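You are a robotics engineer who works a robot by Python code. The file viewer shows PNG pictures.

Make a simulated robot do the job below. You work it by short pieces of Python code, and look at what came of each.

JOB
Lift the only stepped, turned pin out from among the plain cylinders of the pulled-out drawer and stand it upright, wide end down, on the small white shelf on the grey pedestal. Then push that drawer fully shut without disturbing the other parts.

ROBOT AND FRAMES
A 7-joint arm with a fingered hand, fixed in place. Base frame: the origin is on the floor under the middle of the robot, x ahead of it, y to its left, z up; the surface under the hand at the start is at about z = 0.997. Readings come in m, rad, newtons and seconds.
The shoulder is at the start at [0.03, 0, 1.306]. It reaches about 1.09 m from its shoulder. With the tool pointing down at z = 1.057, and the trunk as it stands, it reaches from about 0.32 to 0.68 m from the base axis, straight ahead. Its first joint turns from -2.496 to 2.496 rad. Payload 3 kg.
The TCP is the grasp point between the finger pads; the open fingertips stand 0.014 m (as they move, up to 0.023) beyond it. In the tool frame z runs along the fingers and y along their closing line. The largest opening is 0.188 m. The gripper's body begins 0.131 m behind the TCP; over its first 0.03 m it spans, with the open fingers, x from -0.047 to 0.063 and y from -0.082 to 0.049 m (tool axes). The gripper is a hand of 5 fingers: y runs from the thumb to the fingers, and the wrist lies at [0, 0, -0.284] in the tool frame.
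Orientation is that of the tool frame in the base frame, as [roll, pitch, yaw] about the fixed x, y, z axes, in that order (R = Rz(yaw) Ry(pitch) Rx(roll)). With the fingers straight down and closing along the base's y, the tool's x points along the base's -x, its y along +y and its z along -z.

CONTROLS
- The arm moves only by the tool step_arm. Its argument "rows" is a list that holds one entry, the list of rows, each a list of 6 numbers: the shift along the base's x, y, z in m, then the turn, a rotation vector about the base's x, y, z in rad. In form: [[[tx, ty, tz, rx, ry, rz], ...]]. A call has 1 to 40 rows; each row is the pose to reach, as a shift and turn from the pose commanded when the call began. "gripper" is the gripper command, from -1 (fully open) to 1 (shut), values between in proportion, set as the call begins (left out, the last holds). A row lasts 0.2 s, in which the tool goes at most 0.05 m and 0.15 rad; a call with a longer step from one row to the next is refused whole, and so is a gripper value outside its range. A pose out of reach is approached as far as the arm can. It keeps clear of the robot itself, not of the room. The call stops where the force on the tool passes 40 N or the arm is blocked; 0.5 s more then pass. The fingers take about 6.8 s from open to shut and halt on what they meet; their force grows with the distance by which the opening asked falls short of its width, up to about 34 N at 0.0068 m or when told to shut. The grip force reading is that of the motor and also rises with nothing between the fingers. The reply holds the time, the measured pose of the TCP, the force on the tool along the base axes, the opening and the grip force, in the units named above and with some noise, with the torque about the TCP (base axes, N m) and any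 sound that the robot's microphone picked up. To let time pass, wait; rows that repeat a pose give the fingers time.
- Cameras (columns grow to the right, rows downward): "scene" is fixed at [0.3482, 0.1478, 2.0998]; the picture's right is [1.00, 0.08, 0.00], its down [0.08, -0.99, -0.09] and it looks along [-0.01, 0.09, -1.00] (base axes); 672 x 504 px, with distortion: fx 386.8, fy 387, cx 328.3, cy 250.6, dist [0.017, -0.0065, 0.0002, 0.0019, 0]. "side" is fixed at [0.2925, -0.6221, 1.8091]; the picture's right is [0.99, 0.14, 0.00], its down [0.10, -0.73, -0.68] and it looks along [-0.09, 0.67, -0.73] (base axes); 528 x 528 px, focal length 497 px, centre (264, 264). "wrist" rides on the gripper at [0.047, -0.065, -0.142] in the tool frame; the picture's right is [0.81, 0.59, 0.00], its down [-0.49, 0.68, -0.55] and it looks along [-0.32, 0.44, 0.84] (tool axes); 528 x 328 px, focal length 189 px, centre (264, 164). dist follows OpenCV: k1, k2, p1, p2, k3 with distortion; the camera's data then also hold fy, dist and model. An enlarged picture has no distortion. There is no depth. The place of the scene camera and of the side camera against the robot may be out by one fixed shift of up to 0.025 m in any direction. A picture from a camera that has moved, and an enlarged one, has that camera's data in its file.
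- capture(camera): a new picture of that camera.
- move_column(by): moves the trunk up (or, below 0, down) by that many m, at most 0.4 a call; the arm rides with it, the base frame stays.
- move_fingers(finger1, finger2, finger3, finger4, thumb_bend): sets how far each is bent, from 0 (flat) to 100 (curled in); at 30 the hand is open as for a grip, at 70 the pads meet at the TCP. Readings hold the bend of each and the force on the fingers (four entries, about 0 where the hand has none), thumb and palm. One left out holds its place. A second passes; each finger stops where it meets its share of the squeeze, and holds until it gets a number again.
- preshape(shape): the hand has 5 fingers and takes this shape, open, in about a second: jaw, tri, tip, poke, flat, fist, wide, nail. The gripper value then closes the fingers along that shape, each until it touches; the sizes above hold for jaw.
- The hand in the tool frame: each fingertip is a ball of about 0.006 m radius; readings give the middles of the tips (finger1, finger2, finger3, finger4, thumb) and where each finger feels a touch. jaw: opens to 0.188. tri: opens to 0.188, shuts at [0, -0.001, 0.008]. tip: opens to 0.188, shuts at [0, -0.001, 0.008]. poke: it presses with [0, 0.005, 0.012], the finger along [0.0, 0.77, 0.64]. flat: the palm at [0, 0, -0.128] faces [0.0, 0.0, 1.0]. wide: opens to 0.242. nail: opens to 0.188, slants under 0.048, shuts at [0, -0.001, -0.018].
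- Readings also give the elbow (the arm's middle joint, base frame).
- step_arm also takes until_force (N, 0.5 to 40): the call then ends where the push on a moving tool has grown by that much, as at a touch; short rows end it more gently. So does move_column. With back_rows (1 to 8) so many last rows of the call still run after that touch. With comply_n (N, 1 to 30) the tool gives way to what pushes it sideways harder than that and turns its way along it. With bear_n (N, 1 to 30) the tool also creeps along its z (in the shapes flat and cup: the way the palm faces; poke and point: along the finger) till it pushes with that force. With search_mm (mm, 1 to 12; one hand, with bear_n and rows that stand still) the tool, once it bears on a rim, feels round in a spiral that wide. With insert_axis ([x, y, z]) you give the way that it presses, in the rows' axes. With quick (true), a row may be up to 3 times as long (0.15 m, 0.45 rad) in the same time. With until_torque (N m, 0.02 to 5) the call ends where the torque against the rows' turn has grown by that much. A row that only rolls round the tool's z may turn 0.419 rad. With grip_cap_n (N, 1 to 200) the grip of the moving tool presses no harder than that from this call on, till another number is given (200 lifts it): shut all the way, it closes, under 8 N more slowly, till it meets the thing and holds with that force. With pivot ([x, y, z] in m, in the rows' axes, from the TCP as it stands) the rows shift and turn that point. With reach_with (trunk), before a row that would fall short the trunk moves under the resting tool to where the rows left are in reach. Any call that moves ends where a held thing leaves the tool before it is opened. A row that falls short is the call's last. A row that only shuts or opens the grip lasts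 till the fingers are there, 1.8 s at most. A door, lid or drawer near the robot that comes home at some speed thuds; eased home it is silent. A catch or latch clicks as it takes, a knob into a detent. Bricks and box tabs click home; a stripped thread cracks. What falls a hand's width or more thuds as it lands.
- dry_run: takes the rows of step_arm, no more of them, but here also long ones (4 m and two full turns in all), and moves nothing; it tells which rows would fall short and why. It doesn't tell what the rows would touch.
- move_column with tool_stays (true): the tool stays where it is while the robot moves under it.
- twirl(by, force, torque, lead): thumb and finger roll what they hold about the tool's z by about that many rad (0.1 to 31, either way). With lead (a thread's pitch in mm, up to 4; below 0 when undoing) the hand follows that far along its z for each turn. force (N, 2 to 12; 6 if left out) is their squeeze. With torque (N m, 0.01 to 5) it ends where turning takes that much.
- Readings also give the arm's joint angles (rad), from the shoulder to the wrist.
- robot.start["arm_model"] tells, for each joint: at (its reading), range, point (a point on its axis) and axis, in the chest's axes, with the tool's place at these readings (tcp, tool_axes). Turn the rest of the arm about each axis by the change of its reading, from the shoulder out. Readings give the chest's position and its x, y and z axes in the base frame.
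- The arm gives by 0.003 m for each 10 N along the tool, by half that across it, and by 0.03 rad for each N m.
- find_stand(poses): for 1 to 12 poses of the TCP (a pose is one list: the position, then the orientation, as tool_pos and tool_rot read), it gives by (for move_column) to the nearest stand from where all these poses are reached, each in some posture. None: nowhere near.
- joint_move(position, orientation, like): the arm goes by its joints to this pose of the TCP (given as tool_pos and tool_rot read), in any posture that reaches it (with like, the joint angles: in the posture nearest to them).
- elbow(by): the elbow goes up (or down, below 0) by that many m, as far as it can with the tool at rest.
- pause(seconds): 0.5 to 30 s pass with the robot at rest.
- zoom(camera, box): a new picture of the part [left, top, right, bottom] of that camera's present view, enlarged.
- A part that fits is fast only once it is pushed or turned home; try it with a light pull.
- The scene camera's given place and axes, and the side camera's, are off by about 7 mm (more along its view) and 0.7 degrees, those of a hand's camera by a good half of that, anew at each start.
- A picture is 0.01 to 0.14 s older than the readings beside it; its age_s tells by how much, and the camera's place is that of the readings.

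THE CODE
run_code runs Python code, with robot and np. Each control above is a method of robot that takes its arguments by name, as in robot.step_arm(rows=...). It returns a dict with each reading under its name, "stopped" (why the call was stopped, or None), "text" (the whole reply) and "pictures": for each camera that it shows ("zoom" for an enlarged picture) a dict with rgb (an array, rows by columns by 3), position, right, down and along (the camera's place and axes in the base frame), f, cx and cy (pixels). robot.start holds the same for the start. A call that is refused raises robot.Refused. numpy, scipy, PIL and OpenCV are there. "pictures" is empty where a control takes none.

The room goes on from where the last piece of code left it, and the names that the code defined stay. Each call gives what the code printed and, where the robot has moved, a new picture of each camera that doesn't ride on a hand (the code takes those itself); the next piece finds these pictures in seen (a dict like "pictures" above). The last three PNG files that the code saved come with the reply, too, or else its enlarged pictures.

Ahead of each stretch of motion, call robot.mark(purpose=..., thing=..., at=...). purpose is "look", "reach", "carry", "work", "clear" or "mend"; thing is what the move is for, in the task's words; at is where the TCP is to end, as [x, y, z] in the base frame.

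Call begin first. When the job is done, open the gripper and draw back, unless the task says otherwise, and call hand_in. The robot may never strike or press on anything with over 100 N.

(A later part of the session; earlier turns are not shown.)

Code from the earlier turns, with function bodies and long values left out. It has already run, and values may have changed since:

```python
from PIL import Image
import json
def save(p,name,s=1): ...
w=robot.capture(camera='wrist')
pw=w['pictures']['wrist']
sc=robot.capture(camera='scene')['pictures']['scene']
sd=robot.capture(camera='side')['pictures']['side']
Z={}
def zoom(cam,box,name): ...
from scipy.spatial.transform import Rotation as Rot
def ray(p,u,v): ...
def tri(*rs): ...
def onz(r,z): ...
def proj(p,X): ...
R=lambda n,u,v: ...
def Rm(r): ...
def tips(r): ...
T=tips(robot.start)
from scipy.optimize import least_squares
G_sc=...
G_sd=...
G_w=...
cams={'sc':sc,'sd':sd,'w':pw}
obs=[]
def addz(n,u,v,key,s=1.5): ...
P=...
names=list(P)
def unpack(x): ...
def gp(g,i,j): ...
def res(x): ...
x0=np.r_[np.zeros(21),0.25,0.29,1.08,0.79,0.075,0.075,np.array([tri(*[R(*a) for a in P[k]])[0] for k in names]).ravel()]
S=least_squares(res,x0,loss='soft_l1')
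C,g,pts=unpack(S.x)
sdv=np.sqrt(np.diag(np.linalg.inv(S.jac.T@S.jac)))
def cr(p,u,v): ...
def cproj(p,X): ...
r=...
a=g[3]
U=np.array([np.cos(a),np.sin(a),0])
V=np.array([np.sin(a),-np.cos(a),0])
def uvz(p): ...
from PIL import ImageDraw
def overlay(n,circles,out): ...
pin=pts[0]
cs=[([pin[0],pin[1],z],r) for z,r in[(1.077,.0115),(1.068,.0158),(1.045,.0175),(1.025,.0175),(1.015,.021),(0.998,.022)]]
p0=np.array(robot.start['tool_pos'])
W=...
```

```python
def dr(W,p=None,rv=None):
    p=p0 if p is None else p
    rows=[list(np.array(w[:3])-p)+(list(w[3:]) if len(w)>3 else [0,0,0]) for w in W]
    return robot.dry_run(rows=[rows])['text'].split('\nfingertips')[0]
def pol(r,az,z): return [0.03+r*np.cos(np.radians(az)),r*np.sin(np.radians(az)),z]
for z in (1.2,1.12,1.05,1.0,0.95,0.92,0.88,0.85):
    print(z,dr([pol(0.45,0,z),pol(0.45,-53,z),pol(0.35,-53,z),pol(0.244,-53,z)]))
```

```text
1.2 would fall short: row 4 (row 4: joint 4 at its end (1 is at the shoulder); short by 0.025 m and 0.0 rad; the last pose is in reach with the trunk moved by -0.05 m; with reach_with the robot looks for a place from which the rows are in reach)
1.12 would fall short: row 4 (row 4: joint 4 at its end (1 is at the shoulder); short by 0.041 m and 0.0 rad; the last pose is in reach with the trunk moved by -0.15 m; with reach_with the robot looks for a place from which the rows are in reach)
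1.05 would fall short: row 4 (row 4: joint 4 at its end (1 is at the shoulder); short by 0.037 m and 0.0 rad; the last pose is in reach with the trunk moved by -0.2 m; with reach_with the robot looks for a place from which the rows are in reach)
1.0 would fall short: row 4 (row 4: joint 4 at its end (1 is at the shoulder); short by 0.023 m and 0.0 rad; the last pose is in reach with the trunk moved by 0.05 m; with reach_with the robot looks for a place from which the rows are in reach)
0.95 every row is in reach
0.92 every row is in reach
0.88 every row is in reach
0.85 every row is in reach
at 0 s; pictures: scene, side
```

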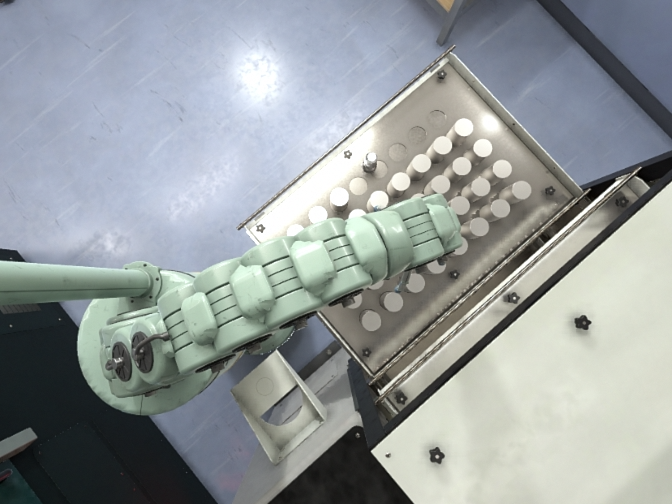

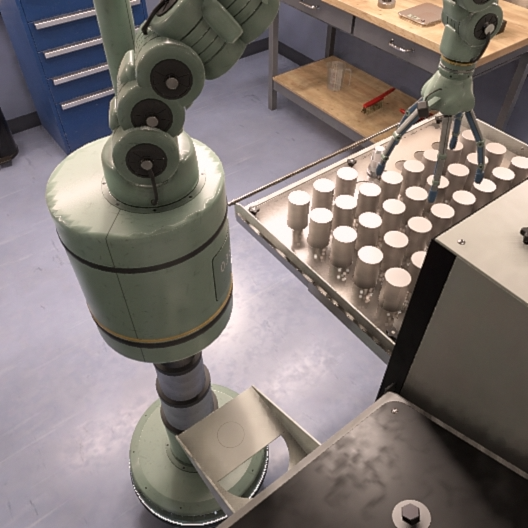

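```python
from scipy.interpolate import PchipInterpolator, CubicSpline
print(w.get('tool_pos'))
print(robot.dry_run(rows=[[[0,0,0,0,0,0]]])['text'])
cmd=np.array([0.5124,0.2413,1.214]); cmdR=Rot.from_euler('xyz',[np.pi,0,np.pi])
def ease(n):
    t=np.arange(1,n+1)/n; return t*t*(3-2*t)
def path(W,n,start=None):
    Pn=np.vstack([cmd if start is None else start]+[np.array(x,float) for x in W]); s=np.r_[0,np.cumsum(np.linalg.norm(np.diff(Pn,axis=0),axis=1))]
    f=PchipInterpolator(s,Pn); ss=np.linspace(0,s[-1],800); Q=f(ss); L=np.r_[0,np.cumsum(np.linalg.norm(np.diff(Q,axis=0),axis=1))]
    return f(np.interp(ease(n)*L[-1],L,ss))
def mkrows(Q,Rs=None):
    return [[[float(v) for v in list(q-cmd)+(list((Rs[i]*cmdR.inv()).as_rotvec()) if Rs is not None else [0,0,0])] for i,q in enumerate(Q)]]
def go(Q,Rs=None,**kw):
    global cmd,cmdR,last
    last=robot.step_arm(rows=mkrows(Q,Rs),**kw); print(last['text'])
    if last['stopped'] is None:
        cmd=np.array(Q[-1]); 
        if Rs is not None: cmdR=Rs[-1]
    else: cmd=np.array(last['tool_pos'])
    return last
Q=path([[0.465,0.43,1.175],[0.448,0.492,1.125]],18)
t=robot.dry_run(rows=mkrows(np.vstack([Q,[[0.448,0.492,1.06]]])))['text'];print(t)
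if t.startswith('every'):
    robot.mark(purpose='reach',thing='stepped pin',at=[0.448,0.492,1.068])
    go(Q,gripper=0.2)
    w1=robot.capture(camera='wrist')['pictures']['wrist'];save(w1,'w.png',2)
    print(proj(w1,pin))
    zoom('side',[335,100,435,200],'m')
```

```text
None
every row is in reach
fingertips at the last pose, as now bent (base frame): [[0.417, 0.21, 1.206], [0.453, 0.322, 1.206], [0.571, 0.322, 1.206], [0.607, 0.21, 1.206], [0.512, 0.141, 1.206]]
every row is in reach
fingertips at the last pose, as now bent (base frame): [[0.353, 0.461, 1.052], [0.389, 0.573, 1.052], [0.507, 0.573, 1.052], [0.543, 0.461, 1.052], [0.448, 0.392, 1.052]]
clock: 4.0
tool_pos: [0.4477, 0.4891, 1.1247]
tool_rot: [3.141, -0.001, 3.142]
ft_force: [-0.8, -0.1, -0.6]
torque: [0.0, -0.02, -0.02]
grip_width: 0.0755
gripper_force: 0.1
shape: jaw
bend: [54.0, 54.0, 54.0, 54.0, 54.0]
finger forces: [0.1, 0.0, 0.0, 0.0, 0.1, 0.1]
fingertips: [[0.0418, -0.0131, 0.0082], [0.0265, 0.0347, 0.0074], [-0.0263, 0.0348, 0.0074], [-0.0406, -0.0136, 0.0082], [-0.0002, -0.0443, 0.0074]]
joint angles: [-0.628, 0.536, -0.162, -0.037, -0.01, 0.562, -0.62]
elbow: [0.3287, 0.3234, 1.4729]
joints allow a turn about the tool's z of: [3.665, -2.269]
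trunk travel left (down, up): [-0.415, 0.075]
chest position: [-0.0001, 0.0001, 1.391]
chest axes: [[1.0, -0.0001, -0.0001], [0.0001, 1.0, 0.0001], [0.0001, -0.0001, 1.0]]
[264.7 132.2]
m (528, 528, 3) {'position': array([ 0.2925, -0.6221,  1.8091]), 'right': array([0.9905, 0.1376, 0.    ]), 'down': array([ 0.101 , -0.7264, -0.6798]), 'along': array([-0.0936,  0.6733, -0.7334]), 'f': 2626.3, 'cx': -374.9, 'cy': 865.9, 'age_s': 0.036}
at 4 s; pictures: scene, side, w.png, m.png
```

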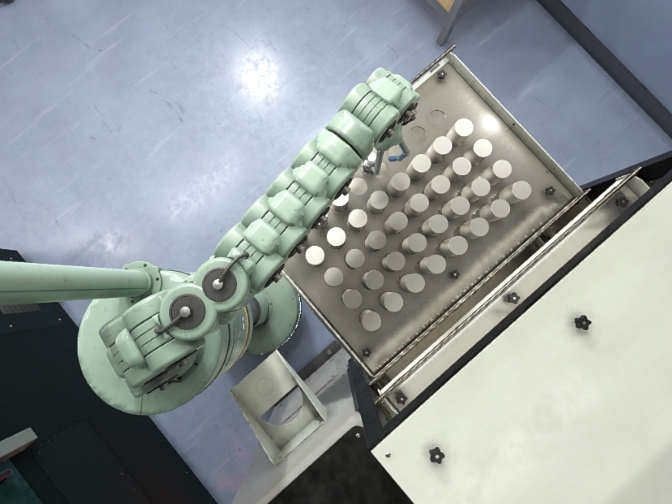

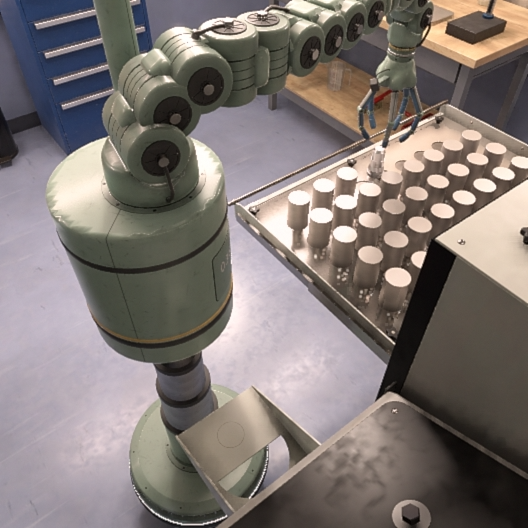

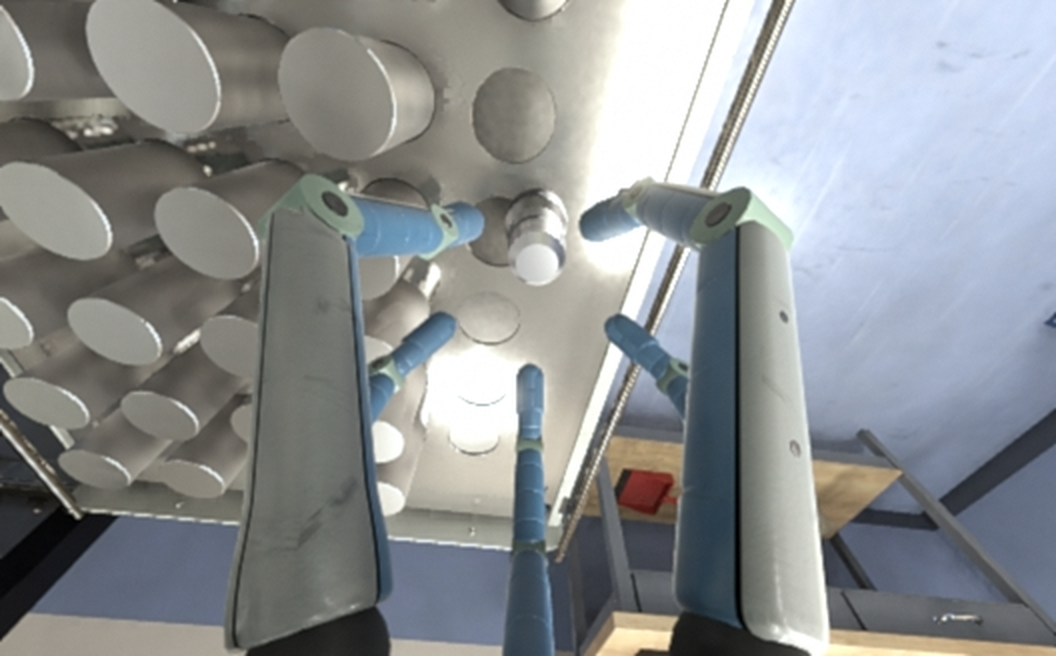

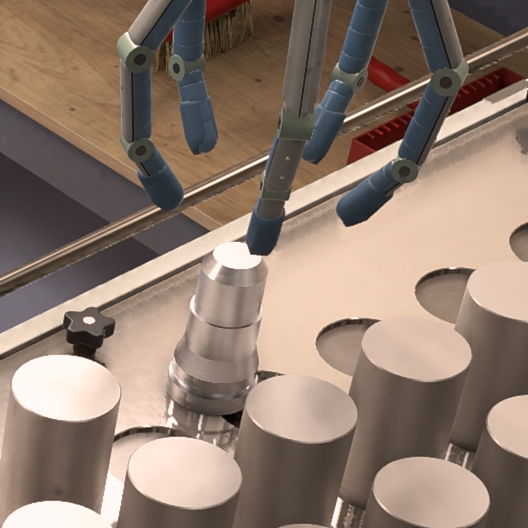

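```python
zoom('wrist',[195,85,335,205],'wz')
zoom('scene',[355,135,415,185],'n')
T1=tips(last);print(T1)
for t in T1: print(proj(Z['wz'],t),cproj('m',t),cproj('n',t))
print(proj(Z['wz'],pin),cproj('m',pin),cproj('n',pin))
print({k:v for k,v in w1.items() if k!='rgb'})
print(robot.dry_run(rows=[[[0,0,0,0,0,0]]])['text'])
```

```text
wz (328, 528, 3) {'position': array([0.4006, 0.4254, 1.2656]), 'right': array([-0.8078,  0.5895,  0.0016]), 'down': array([0.4949, 0.6767, 0.5451]), 'along': array([ 0.3202,  0.4411, -0.8383]), 'f': 516.3, 'cx': 261.3, 'cy': 215.9, 'age_s': 0.021}
n (506, 672, 3) {'position': array([0.3482, 0.1478, 2.0998]), 'right': array([0.9964, 0.0845, 0.    ]), 'down': array([ 0.0841, -0.9922, -0.0925]), 'along': array([-0.0078,  0.0922, -0.9957]), 'f': 3917.0, 'cx': -236.5, 'cy': 1168.5, 'age_s': 0.021}
[[0.4059 0.476  1.1165]
 [0.4212 0.5238 1.1173]
 [0.474  0.5239 1.1173]
 [0.4883 0.4755 1.1165]
 [0.4479 0.4448 1.1173]]
[349.  62.] [161.3 196.2] [ 52.2 220.1]
[383.2 203.9] [193.6 142.2] [124.  42.]
[257.4 275.7] [304.8 150.5] [329.5  55.8]
[138.9 204.2] [339.4 210.5] [373.7 244.2]
[167.1  61.4] [253.7 239.3] [208.9 349.5]
[263.2 128.9] [237.  255.2] [203.6 220.9]
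{'position': array([0.4006, 0.4254, 1.2656]), 'right': array([-0.8078,  0.5895,  0.0016]), 'down': array([0.4949, 0.6767, 0.5451]), 'along': array([ 0.3202,  0.4411, -0.8383]), 'f': 188.9, 'cx': 264.0, 'cy': 164.0, 'age_s': 0.021}
every row is in reach
fingertips at the last pose, as now bent (base frame): [[0.406, 0.479, 1.117], [0.422, 0.527, 1.118], [0.474, 0.527, 1.118], [0.489, 0.479, 1.117], [0.448, 0.448, 1.117]]
at 4 s; pictures: scene, side, wz.png, n.png
```

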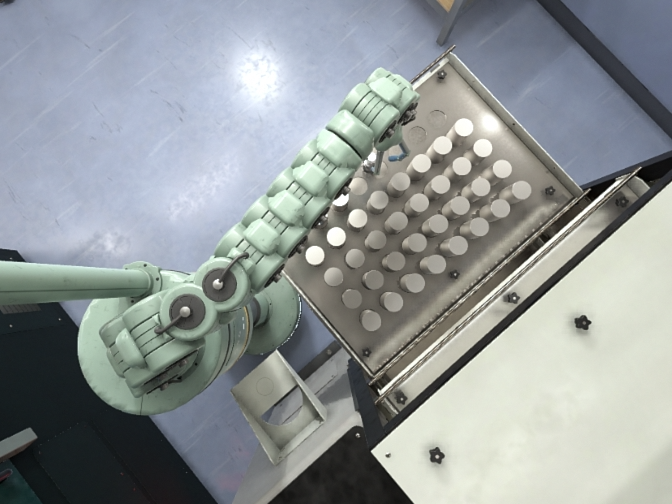

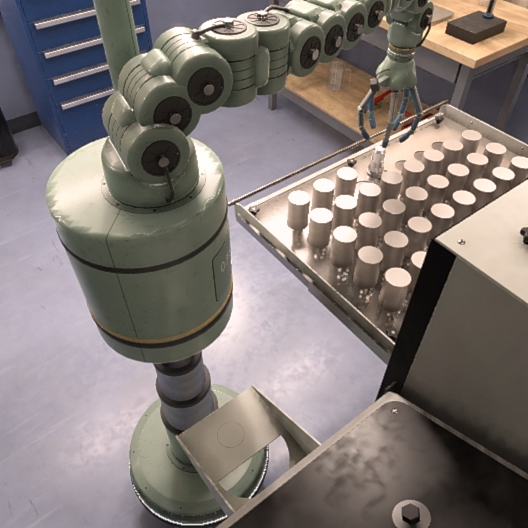

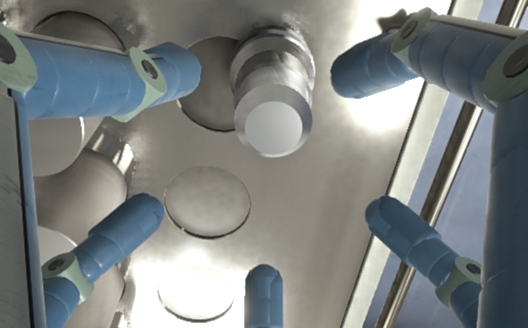

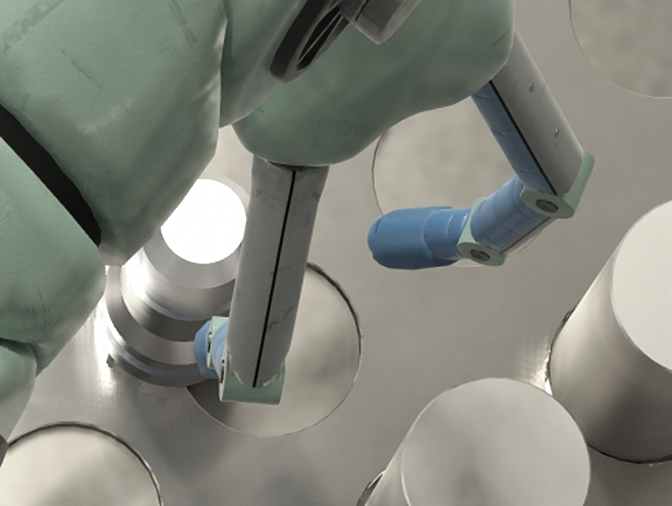

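```python
def fitcam(p,T,px,corr=False,sp=0.004,sr=0.007):
    f=(lambda u,v:cr(p,u,v)) if corr else (lambda u,v:ray(p,u,v))
    def rs(x):
        r=[]
        for t,q in zip(T,px):
            o,d=f(*q); e=t-o-x[:3]; e/=np.linalg.norm(e); r+=list((e-Rot.from_rotvec(x[3:]).apply(d))*p['f']/2)
        return np.r_[r,x[:3]/sp,x[3:]/sr]
    s=least_squares(rs,np.zeros(6)); x=s.x; print('fit',x,s.cost)
    return lambda u,v:(f(u,v)[0]+x[:3],Rot.from_rotvec(x[3:]).apply(f(u,v)[1]))
fw=fitcam(Z['wz'],T1,[(352,77),(383,213),(263,281),(147,210),(180,73)])
fm=fitcam(Z['m'],T1,[(168,196),(201,141),(314,149),(350,211),(262,240)],True,0.004,0.002)
fn=fitcam(Z['n'],T1[3:],[(392,243),(224,348)],True,0.004,0.002)
X,e=tri(fw(273,127),fm(237,255),fn(203.6,221)); print(X,e,X-np.array(last['tool_pos']))
print(onz(fw(273,127),1.077)-np.array(last['tool_pos']))
```

```text
fit [-0.0011 -0.005   0.0036 -0.0035 -0.0004  0.0057] 3.4575004244080976
fit [-0.0024  0.0014 -0.001  -0.0002  0.0005  0.0007] 1.5346015081023217
fit [-0.0031 -0.0002 -0.0012 -0.0002  0.0008  0.0004] 0.9734132461018337
[0.4438 0.4902 1.0779] [0.0009, 0.0002, 0.0009] [-0.0039  0.0011 -0.0468]
[-0.0039  0.0005 -0.0477]
at 4 s; pictures: none, as the robot has not moved
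```

```python
robot.mark(purpose='reach',thing='stepped pin',at=[0.444,0.493,1.064])
go(path([[0.444,0.493,1.064]],7))
if last['stopped'] is None:
    go(np.array([cmd]),gripper=1)
zoom('side',[335,110,435,210],'m2')
zoom('wrist',[195,85,335,205],'wz2')
```

```text
clock: 5.7
tool_pos: [0.4435, 0.492, 1.0624]
tool_rot: [3.141, 0.001, 3.142]
ft_force: [0.3, -0.1, 0.4]
torque: [-0.01, -0.02, 0.0]
grip_width: 0.0755
gripper_force: 0.0
shape: jaw
bend: [54.0, 54.0, 54.0, 54.0, 54.0]
finger forces: [0.1, 0.0, 0.1, 0.0, 0.1, 0.1]
fingertips: [[0.0418, -0.0131, 0.0082], [0.0265, 0.0347, 0.0074], [-0.0263, 0.0348, 0.0074], [-0.0406, -0.0136, 0.0082], [-0.0002, -0.0443, 0.0074]]
joint angles: [-0.642, 0.576, -0.159, -0.042, -0.049, 0.531, -0.616]
elbow: [0.3285, 0.3285, 1.4292]
joints allow a turn about the tool's z of: [3.665, -2.269]
trunk travel left (down, up): [-0.415, 0.075]
chest position: [-0.0002, 0.0004, 1.3909]
chest axes: [[1.0, 0.0, 0.0], [0.0, 1.0, -0.0001], [0.0, 0.0001, 1.0]]
clock: 8.0
tool_pos: [0.4435, 0.4916, 1.062]
tool_rot: [3.141, 0.001, 3.142]
ft_force: [0.5, -0.1, 0.7]
mean force: [0.17, -0.03, 0.08]
torque: [0.0, 0.02, -0.03]
grip_width: 0.0296
gripper_force: 34.1
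shape: jaw
bend: [64.0, 64.0, 64.0, 65.0, 64.0]
finger forces: [30.6, 30.3, 29.3, 30.0, 33.3, 0.0]
fingertips: [[0.0196, -0.006, 0.0069], [0.0121, 0.0173, 0.0069], [-0.012, 0.0158, 0.0072], [-0.0183, -0.0057, 0.0069], [-0.0004, -0.0194, 0.0072]]
touch: [[0.016, -0.0048, 0.007], [0.0112, 0.014, 0.0075], [-0.0102, 0.0136, 0.0069], [-0.0161, -0.0047, 0.0066], [0.0, -0.016, 0.0069]]
joint angles: [-0.641, 0.576, -0.161, -0.04, -0.049, 0.529, -0.616]
elbow: [0.3285, 0.3285, 1.4292]
joints allow a turn about the tool's z of: [3.665, -2.269]
trunk travel left (down, up): [-0.415, 0.075]
chest position: [-0.0001, 0.0004, 1.3909]
chest axes: [[1.0, 0.0, -0.0001], [0.0, 1.0, -0.0001], [0.0001, 0.0001, 1.0]]
m2 (528, 528, 3) {'position': array([ 0.2925, -0.6221,  1.8091]), 'right': array([0.9905, 0.1376, 0.    ]), 'down': array([ 0.101 , -0.7264, -0.6798]), 'along': array([-0.0936,  0.6733, -0.7334]), 'f': 2626.3, 'cx': -374.9, 'cy': 813.1, 'age_s': 0.048}
wz2 (328, 528, 3) {'position': array([0.3978, 0.4282, 1.2037]), 'right': array([-0.8089,  0.5879,  0.0007]), 'down': array([0.4929, 0.6774, 0.546 ]), 'along': array([ 0.3205,  0.442 , -0.8378]), 'f': 516.3, 'cx': 261.3, 'cy': 215.9, 'age_s': 0.033}
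at 8 s; pictures: scene, side, m2.png, wz2.png
```

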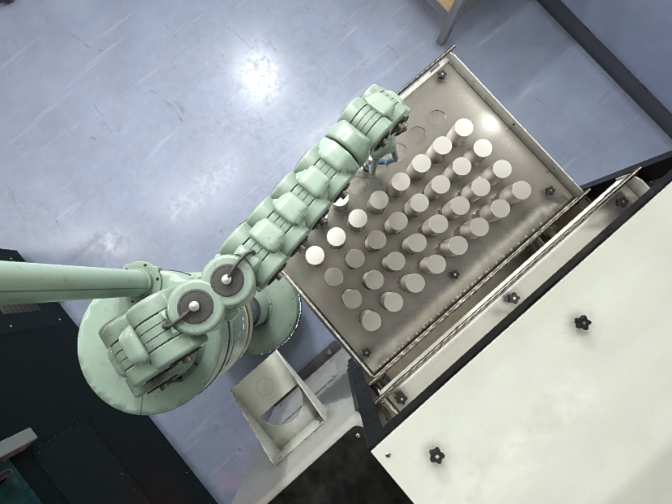

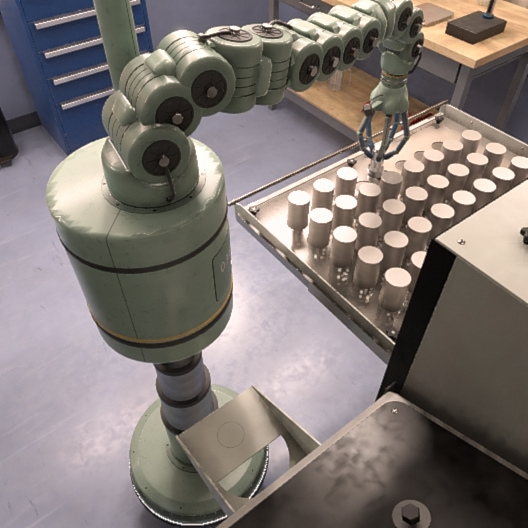

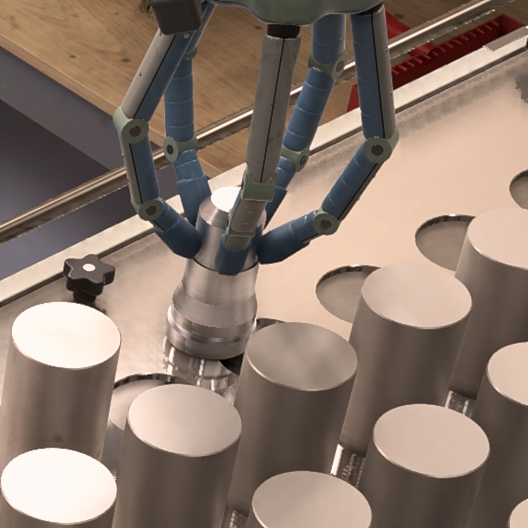

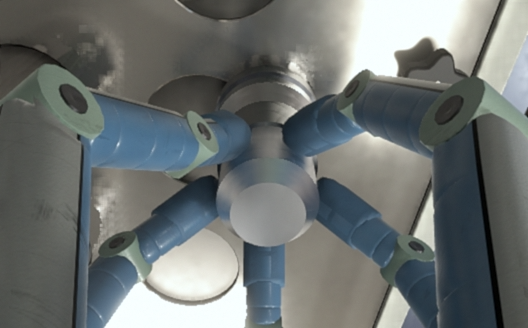

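```python
W=[[0.444,0.493,1.10],[0.443,0.491,1.14],[0.425,0.455,1.19],[0.37,0.25,1.195],pol(0.32,0,1.185),pol(0.308,-25,1.14),pol(0.298,-45,1.06),pol(0.274,-52,0.985),[0.175,-0.195,0.925]]
Q=path(W,38); print(np.linalg.norm(np.diff(Q,axis=0),axis=1).max())
t=robot.dry_run(rows=mkrows(np.vstack([Q,[[0.175,-0.195,0.87]]])))['text'];print(t)
if t.startswith('every'):
    robot.mark(purpose='carry',thing='stepped pin',at=[0.175,-0.195,0.887])
    go(Q)
    w2=robot.capture(camera='wrist')['pictures']['wrist'];save(w2,'w.png',2)
    zoom('side',[165,330,325,490],'d2')
    zoom('scene',[215,340,345,470],'c2')
```

```text
0.04112320859585192
every row is in reach
fingertips at the last pose, as now bent (base frame): [[0.156, -0.201, 0.863], [0.163, -0.178, 0.863], [0.187, -0.179, 0.863], [0.193, -0.201, 0.863], [0.175, -0.214, 0.863]]
clock: 16.1
tool_pos: [0.1761, -0.1941, 0.9257]
tool_rot: [3.141, 0.001, 3.142]
ft_force: [0.3, -0.1, -1.3]
torque: [0.04, 0.02, 0.01]
grip_width: 0.0299
gripper_force: 33.8
shape: jaw
bend: [65.0, 64.0, 64.0, 65.0, 64.0]
finger forces: [31.4, 31.5, 29.8, 29.0, 34.5, 0.1]
fingertips: [[0.0196, -0.006, 0.0069], [0.0121, 0.0173, 0.0069], [-0.012, 0.0158, 0.0072], [-0.0183, -0.0057, 0.0069], [-0.0002, -0.0175, 0.0076]]
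touch: [[0.0161, -0.0045, 0.0067], [0.011, 0.0145, 0.0061], [-0.0101, 0.0141, 0.0075], [-0.0148, -0.0056, 0.0069], [0.0001, -0.0153, 0.0064]]
joint angles: [0.93, 0.408, -0.223, 0.621, -0.255, -0.204, -1.869]
elbow: [0.274, -0.2258, 1.4202]
joints allow a turn about the tool's z of: [6.283, -1.92]
trunk travel left (down, up): [-0.415, 0.075]
chest position: [-0.0009, 0.0, 1.3899]
chest axes: [[1.0, 0.0, 0.0001], [0.0, 1.0, 0.0003], [-0.0001, -0.0003, 1.0]]
d2 (528, 528, 3) {'position': array([ 0.2925, -0.6221,  1.8091]), 'right': array([0.9905, 0.1376, 0.    ]), 'down': array([ 0.101 , -0.7264, -0.6798]), 'along': array([-0.0936,  0.6733, -0.7334]), 'f': 1641.4, 'cx': 326.7, 'cy': -217.8, 'age_s': 0.034}
c2 (506, 672, 3) {'position': array([0.3482, 0.1478, 2.0998]), 'right': array([0.9964, 0.0845, 0.    ]), 'down': array([ 0.0841, -0.9922, -0.0925]), 'along': array([-0.0078,  0.0922, -0.9957]), 'f': 1516.2, 'cx': 525.3, 'cy': -349.9, 'age_s': 0.018}
at 16 s; pictures: scene, side, w.png, d2.png, c2.png
```

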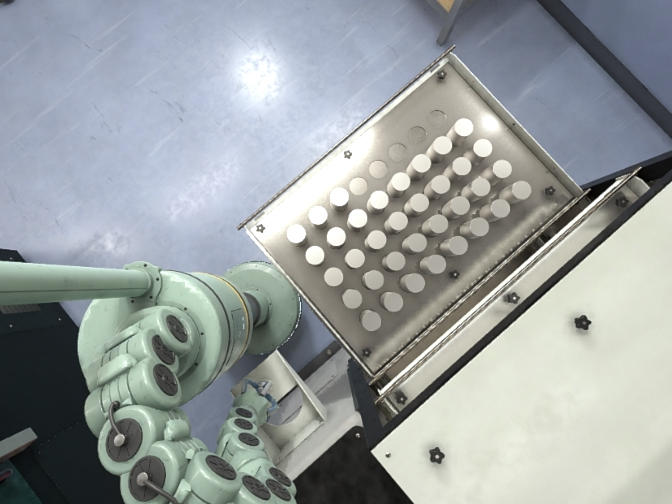

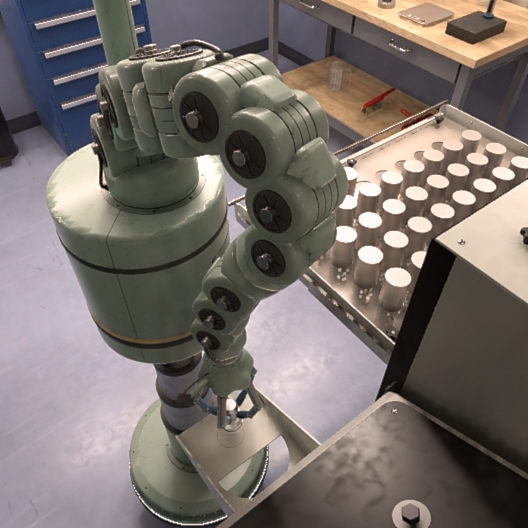

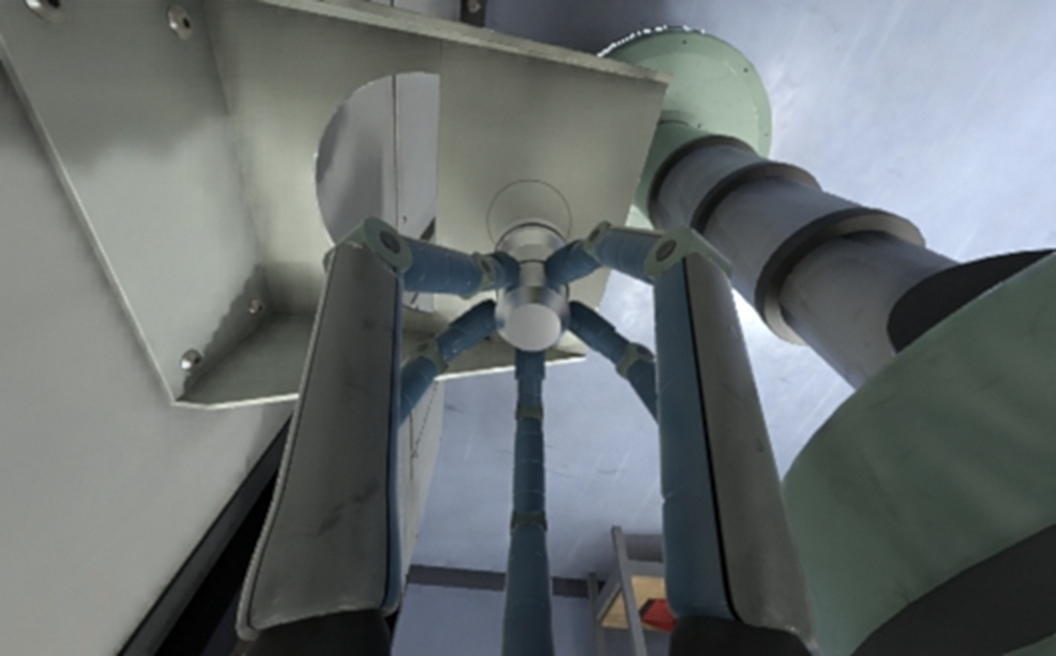

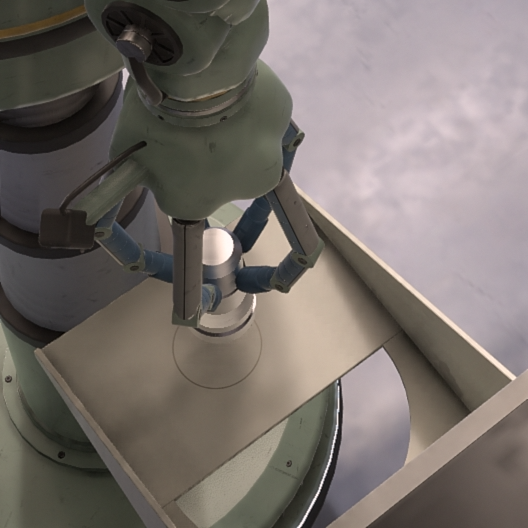

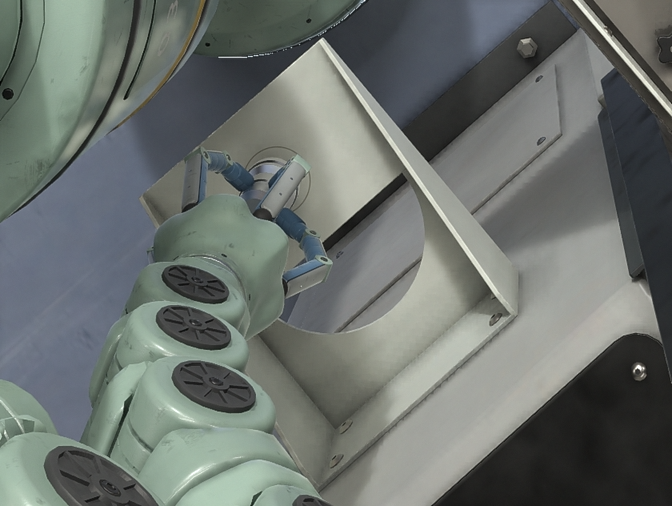

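```python
o,d=ray(w2,264.5,108.5); rw=(o+C['w'][0],Rot.from_rotvec(C['w'][1]).apply(d))
print(tri(rw,cr('c',277,181),cr('d',210.5,229.5)), onz(rw,0.821))
print(cproj('d2',np.array(last['tool_pos'])+[0,0,0.016]),cproj('d2',np.array(last['tool_pos'])+[0,0,-0.065]))
zs=np.r_[np.arange(0.920,0.8975,-0.0045),np.arange(0.899,0.8749,-0.0015)]
robot.mark(purpose='carry',thing='stepped pin',at=[0.175,-0.195,0.887])
go(np.array([[0.175,-0.195,z] for z in zs]),until_force=2.5)
zoom('side',[185,370,285,470],'d3')
zoom('wrist',[195,85,335,205],'wz3')
```

```text
(array([ 0.1746, -0.1964,  0.8172]), [0.0029, 0.0008, 0.0027]) [ 0.1722 -0.1998  0.821 ]
[207.8 252.5] [214.9 315.7]
clock: 19.9
tool_pos: [0.1749, -0.1957, 0.8874]
tool_rot: [3.141, 0.001, 3.142]
ft_force: [0.2, -0.2, -1.7]
torque: [0.0, 0.05, -0.01]
grip_width: 0.0305
gripper_force: 33.7
shape: jaw
bend: [65.0, 64.0, 64.0, 65.0, 64.0]
finger forces: [31.9, 31.8, 29.8, 28.6, 34.6, 0.0]
fingertips: [[0.0198, -0.0053, 0.0062], [0.0126, 0.0159, 0.0073], [-0.012, 0.0158, 0.0072], [-0.0183, -0.0057, 0.0069], [-0.0004, -0.0177, 0.006]]
touch: [[0.016, -0.0049, 0.0066], [0.011, 0.0139, 0.0067], [-0.0101, 0.0138, 0.0074], [-0.0161, -0.0052, 0.0073], [-0.0008, -0.0154, 0.0074]]
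joint angles: [0.988, 0.454, -0.279, 0.59, -0.188, -0.208, -1.854]
elbow: [0.2748, -0.2225, 1.3806]
joints allow a turn about the tool's z of: [6.283, -1.745]
trunk travel left (down, up): [-0.413, 0.077]
chest position: [-0.0007, 0.0002, 1.3899]
chest axes: [[1.0, 0.0, 0.0], [0.0, 1.0, 0.0001], [0.0, -0.0001, 1.0]]
stopped in row 17: the force on the tool changed by as much as was asked; the commanded pose now lies on the row's line, as far along as the tool got
d3 (528, 528, 3) {'position': array([ 0.2925, -0.6221,  1.8091]), 'right': array([0.9905, 0.1376, 0.    ]), 'down': array([ 0.101 , -0.7264, -0.6798]), 'along': array([-0.0936,  0.6733, -0.7334]), 'f': 2626.3, 'cx': 417.1, 'cy': -559.7, 'age_s': 0.04}
wz3 (328, 528, 3) {'position': array([ 0.1288, -0.2609,  1.0282]), 'right': array([-0.8098,  0.5867, -0.0007]), 'down': array([0.4911, 0.6787, 0.546 ]), 'along': array([ 0.3208,  0.4419, -0.8378]), 'f': 516.3, 'cx': 261.3, 'cy': 215.9, 'age_s': 0.024}
at 20 s; pictures: scene, side, d3.png, wz3.png
```

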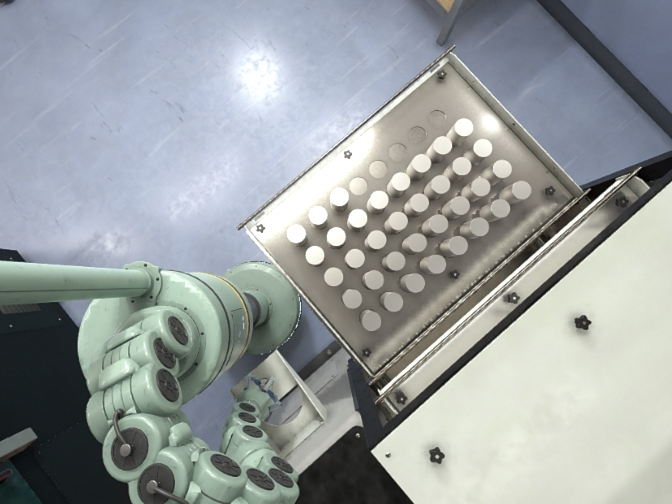

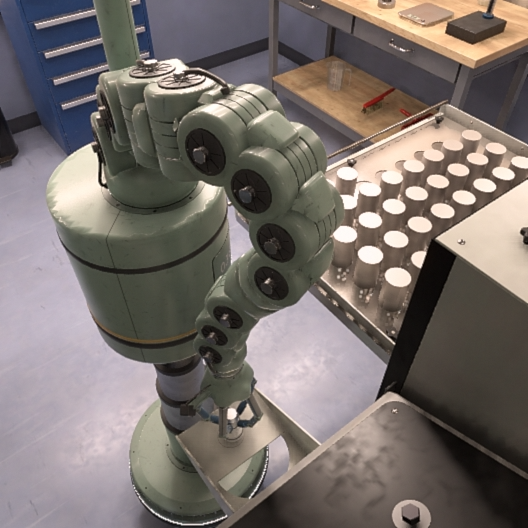

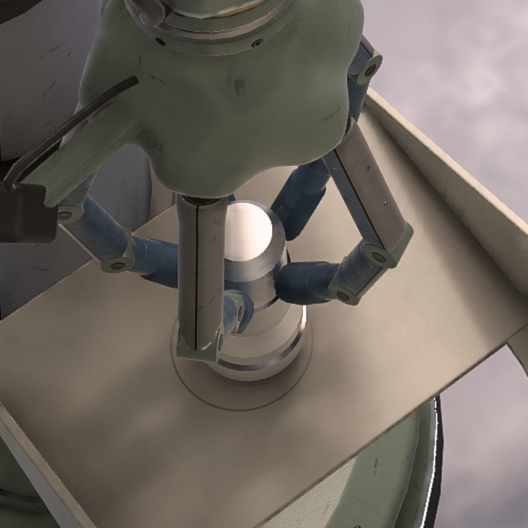

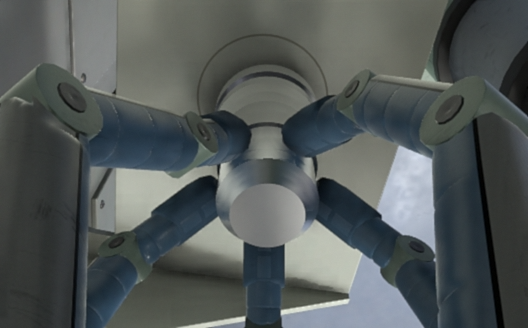

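```python
import re
r=robot.pause(seconds=0.5);print(r['text'])
def getcmd(r):
    t=robot.dry_run(rows=[[[0,0,0,0,0,0]]])['text']; F=np.array(json.loads(t.split('(base frame): ')[1].split('\n')[0]))
    return (F-cmdR.apply(np.array(r['fingertips']))).mean(0)
print(getcmd(r),zs[16])
```

```text
clock: 20.4
tool_pos: [0.1749, -0.1957, 0.8874]
tool_rot: [3.141, 0.001, 3.142]
ft_force: [0.4, -0.2, -1.6]
mean force: [0.16, 0.37, -2.53]
torque: [0.01, 0.0, -0.02]
grip_width: 0.0305
gripper_force: 33.6
shape: jaw
bend: [65.0, 64.0, 64.0, 65.0, 64.0]
finger forces: [31.9, 31.7, 29.8, 28.6, 34.6, 0.0]
fingertips: [[0.0198, -0.0053, 0.0062], [0.0126, 0.0159, 0.0073], [-0.012, 0.0158, 0.0072], [-0.0183, -0.0057, 0.0069], [0.0, -0.0188, 0.0053]]
touch: [[0.0154, -0.0044, 0.0073], [0.0115, 0.0137, 0.0081], [-0.0102, 0.0143, 0.0067], [-0.0154, -0.005, 0.0074], [-0.0004, -0.0162, 0.0076]]
joint angles: [0.988, 0.454, -0.279, 0.59, -0.188, -0.208, -1.854]
elbow: [0.2738, -0.2221, 1.3835]
trunk travel left (down, up): [-0.413, 0.077]
chest position: [-0.0008, 0.0003, 1.3899]
chest axes: [[1.0, 0.0, 0.0], [0.0, 1.0, 0.0], [0.0, 0.0, 1.0]]
[ 0.1752 -0.1952  0.888 ] 0.8840000000000006
at 20 s; pictures: scene, side
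```

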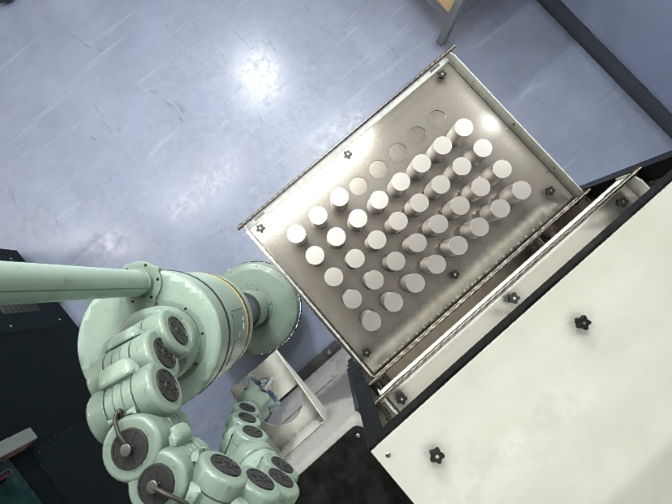

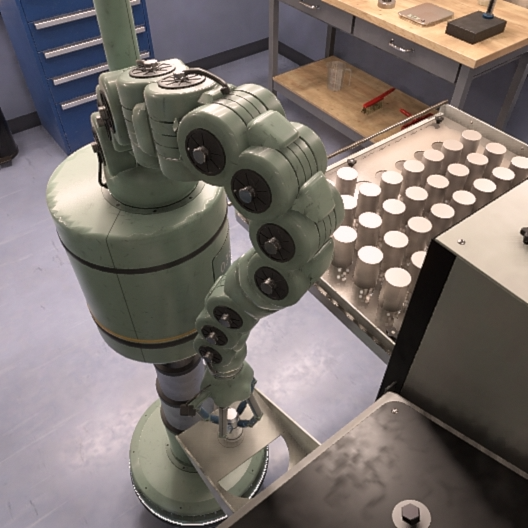

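```python
cmd=np.array([0.175,-0.195,0.888])
go(np.array([[0.175,-0.195,z] for z in (0.887,0.886,0.886,0.886)]))
```

```text
clock: 21.7
tool_pos: [0.1749, -0.1958, 0.887]
tool_rot: [3.141, 0.001, 3.142]
ft_force: [0.1, -0.3, 3.0]
mean force: [0.05, -0.59, 2.42]
torque: [-0.01, -0.01, -0.01]
grip_width: 0.0311
gripper_force: 34.4
shape: jaw
bend: [65.0, 64.0, 64.0, 65.0, 64.0]
finger forces: [32.1, 31.8, 30.5, 28.6, 35.0, 0.0]
fingertips: [[0.0198, -0.0053, 0.0062], [0.0119, 0.017, 0.0067], [-0.012, 0.0158, 0.0072], [-0.0183, -0.0057, 0.0069], [0.0, -0.0188, 0.0053]]
touch: [[0.0159, -0.0053, 0.0069], [0.0123, 0.0144, 0.0072], [-0.0103, 0.0141, 0.0065], [-0.0153, -0.0048, 0.007], [-0.0007, -0.0164, 0.0068]]
joint angles: [0.99, 0.456, -0.281, 0.59, -0.19, -0.206, -1.854]
elbow: [0.2752, -0.2266, 1.3816]
joints allow a turn about the tool's z of: [6.283, -1.745]
trunk travel left (down, up): [-0.413, 0.077]
chest position: [-0.0008, 0.0003, 1.3899]
chest axes: [[1.0, 0.0, 0.0], [0.0, 1.0, 0.0], [0.0, 0.0, 1.0]]
at 22 s; pictures: scene, side
```

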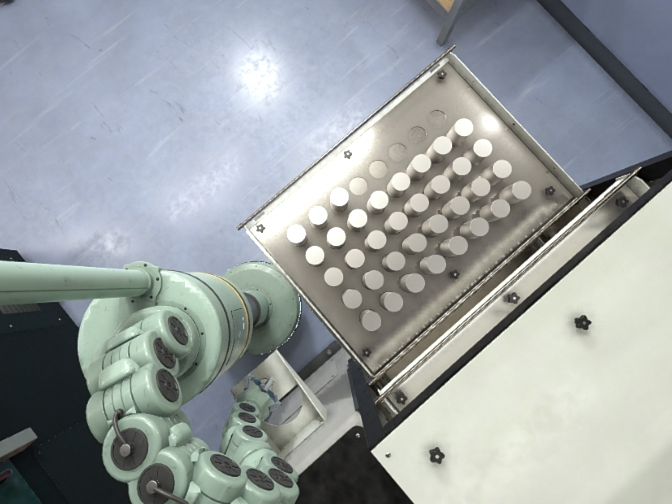

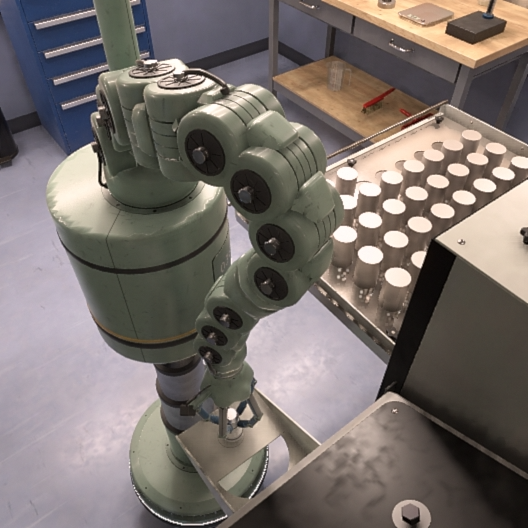

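```python
def fing(n,tcp,px,off=0.007):
    e=np.array([0.951,-0.309,0]); nn=np.array([-0.309,-0.951,0]); out=[]
    for u,v in px:
        o,d=cr(n,u,v); o=o+np.array([-0.004,0,0]); s=((tcp-o)@nn+off)/(d@nn); X=o+s*d-tcp; out.append((round(X@e,4),round(X[2],4)))
    return out
print(fing('m',np.array([0.4477,0.4891,1.1247]),[(446,80),(405,171)]))
print(fing('m2',np.array([0.4435,0.4916,1.062]),[(376,149),(326,224)]))
print(fing('g',p0+[-0.004,0,0],[(454,167),(456,252)]))
print('rail front edge',uvz(tri(cr('f',197,235),cr('e',103,249))[0]),uvz(tri(cr('f',260,179),cr('e',141,231))[0]))
Zv=np.array([0,0,1.])
def puv(u,v,z): return u*U+v*V+z*Zv
R0=Rot.from_euler('xyz',[np.pi,0,np.pi])
def Rpush(th): return Rot.from_rotvec(np.cross(-Zv,V)*np.radians(th))*Rot.from_rotvec(Zv*np.radians(8.85))*R0
print(uvz(Rpush(30).apply([0,0,1])))
for th in (30,):
  for u in (0.48,0.52,0.56,0.60,0.64):
    rv=(Rpush(th)*R0.inv()).as_rotvec()
    Wp=[[0.175,-0.195,0.945],pol(0.275,-52,0.995),pol(0.30,-42,1.08),pol(0.32,0,1.16),list(pol(0.40,45,1.16))+list(rv*.4),list(puv(u-0.02,-0.19,1.11))+list(rv)]+[list(puv(u,v,1.0))+list(rv) for v in(-0.19,-0.1,0,0.1,0.2,0.3,0.43)]
    print(th,u,dr(Wp,cmd))
```

```text
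[(np.float64(0.0722), np.float64(0.0708)), (np.float64(0.0645), np.float64(0.0229))]
[(np.float64(0.0597), np.float64(0.0661)), (np.float64(0.0452), np.float64(0.0208))]
[(np.float64(0.0807), np.float64(0.0746)), (np.float64(0.0958), np.float64(0.0292))]
rail front edge [ 0.3117 -0.1279  1.0024] [ 0.3476 -0.129   1.0012]
[ 0.     0.5   -0.866]
30 0.48 every row is in reach
30 0.52 every row is in reach
30 0.56 would fall short: row 7 (row 7: joint 2, 6 at its end (1 is at the shoulder); short by 0.057 m and 0.0 rad; another posture of the arm reaches the last pose; with reach_with the robot looks for a place from which the rows are in reach)
30 0.6 would fall short: row 6, 7, 8 (row 6: joint 6 at its end (1 is at the shoulder); short by 0.019 m and 0.017 rad; another posture of the arm reaches the last pose; with reach_with the robot looks for a place from which the rows are in reach)
30 0.64 would fall short: row 6, 7, 8, 9, 13 (row 6: joint 6 at its end (1 is at the shoulder); short by 0.051 m and 0.052 rad; no clear posture reaches the last pose from here; it does with the tool turned by [0.192, -0.122, 0.122] rad about the base axes; with reach_with the robot looks for a place from which the rows are in reach)
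at 22 s; pictures: scene, side
```

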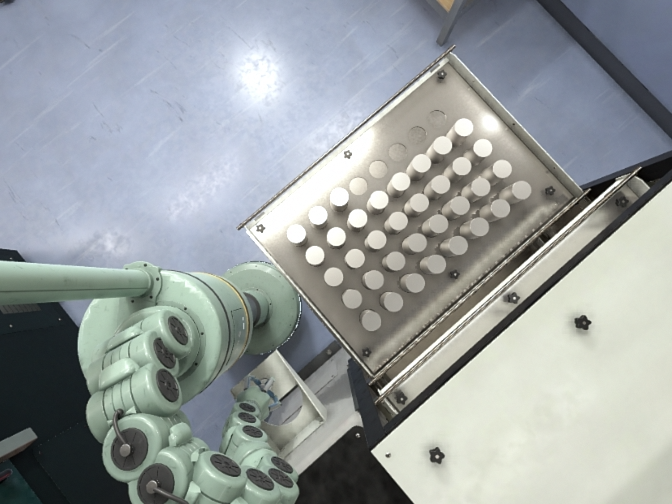

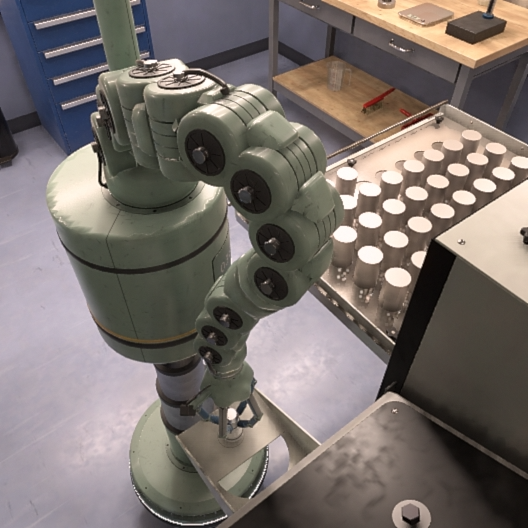

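```python
print(dr([[0.176,-0.197,0.955]],cmd))
robot.mark(purpose='clear',thing='stepped pin',at=[0.176,-0.197,0.955])
go(np.array([cmd]),gripper=0.3)
if last['grip_width']>0.055:
    go(path([[0.176,-0.197,0.955]],6))
zoom('side',[185,370,285,470],'d4')
for th in (22,25):
  for u in (0.52,0.55,0.58,0.61):
    rv=(Rpush(th)*R0.inv()).as_rotvec()
    Wp=[pol(0.275,-52,0.995),pol(0.30,-42,1.08),pol(0.32,0,1.15),list(puv(0.38,0.02,1.15))+list(rv*.4),list(puv(u-0.02,-0.19,1.09))+list(rv)]+[list(puv(u,v,0.982))+list(rv) for v in(-0.19,-0.1,0,0.1,0.2,0.3,0.42)]
    print(th,u,dr(Wp,cmd))
```

```text
every row is in reach
clock: 23.5
tool_pos: [0.1748, -0.1958, 0.8873]
tool_rot: [3.141, 0.001, 3.142]
ft_force: [-0.1, 0.0, -0.5]
mean force: [0.07, 0.02, -0.08]
torque: [0.01, 0.0, 0.03]
grip_width: 0.0639
gripper_force: 0.1
shape: jaw
bend: [56.0, 56.0, 56.0, 56.0, 56.0]
finger forces: [0.0, 0.0, 0.0, 0.0, 0.0, 0.1]
fingertips: [[0.0361, -0.0116, 0.0074], [0.023, 0.0307, 0.0076], [-0.0226, 0.0314, 0.0075], [-0.037, -0.0123, 0.0082], [-0.0006, -0.0394, 0.0082]]
joint angles: [0.988, 0.454, -0.281, 0.59, -0.19, -0.208, -1.854]
elbow: [0.2796, -0.2232, 1.3792]
joints allow a turn about the tool's z of: [6.283, -1.745]
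trunk travel left (down, up): [-0.413, 0.077]
chest position: [-0.0008, 0.0003, 1.3899]
chest axes: [[1.0, 0.0, 0.0], [0.0, 1.0, 0.0], [0.0, 0.0, 1.0]]
clock: 25.2
tool_pos: [0.1762, -0.1968, 0.9546]
tool_rot: [3.141, 0.001, 3.142]
ft_force: [-1.1, -0.4, 0.9]
torque: [0.01, 0.01, 0.01]
grip_width: 0.0642
gripper_force: 0.1
shape: jaw
bend: [56.0, 56.0, 56.0, 56.0, 56.0]
finger forces: [0.1, 0.0, 0.1, 0.0, 0.0, 0.0]
fingertips: [[0.0363, -0.0112, 0.0085], [0.023, 0.0307, 0.0076], [-0.0226, 0.0314, 0.0075], [-0.037, -0.0123, 0.0082], [-0.0006, -0.0394, 0.0082]]
joint angles: [0.911, 0.372, -0.208, 0.639, -0.325, -0.197, -1.833]
elbow: [0.2743, -0.2229, 1.4523]
joints allow a turn about the tool's z of: [6.283, -1.396]
trunk travel left (down, up): [-0.413, 0.077]
chest position: [-0.0008, 0.0002, 1.3899]
chest axes: [[1.0, 0.0, 0.0], [0.0, 1.0, 0.0001], [0.0, -0.0001, 1.0]]
d4 (528, 528, 3) {'position': array([ 0.2925, -0.6221,  1.8091]), 'right': array([0.9905, 0.1376, 0.    ]), 'down': array([ 0.101 , -0.7264, -0.6798]), 'along': array([-0.0936,  0.6733, -0.7334]), 'f': 2626.3, 'cx': 417.1, 'cy': -559.7, 'age_s': 0.033}
22 0.52 every row is in reach
22 0.55 every row is in reach
22 0.58 would fall short: row 6 (row 6: joint 2 at its end (1 is at the shoulder); short by 0.036 m and 0.0 rad; another posture of the arm reaches the last pose; with reach_with the robot looks for a place from which the rows are in reach)
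22 0.61 would fall short: row 5, 6, 7, 12 (row 5: the arm can't take that pose from this posture; short by 0.005 m and 0.0 rad; the last pose is in reach with the trunk moved by -0.1 m; with reach_with the robot looks for a place from which the rows are in reach)
25 0.52 every row is in reach
25 0.55 every row is in reach
25 0.58 would fall short: row 6 (row 6: joint 2 at its end (1 is at the shoulder); short by 0.067 m and 0.0 rad; another posture of the arm reaches the last pose; with reach_with the robot looks for a place from which the rows are in reach)
25 0.61 would fall short: row 5, 6, 7, 12 (row 5: the arm can't take that pose from this posture; short by 0.013 m and 0.017 rad; the last pose is in reach with the trunk moved by -0.05 m; with reach_with the robot looks for a place from which the rows are in reach)
at 25 s; pictures: scene, side, d4.png
```

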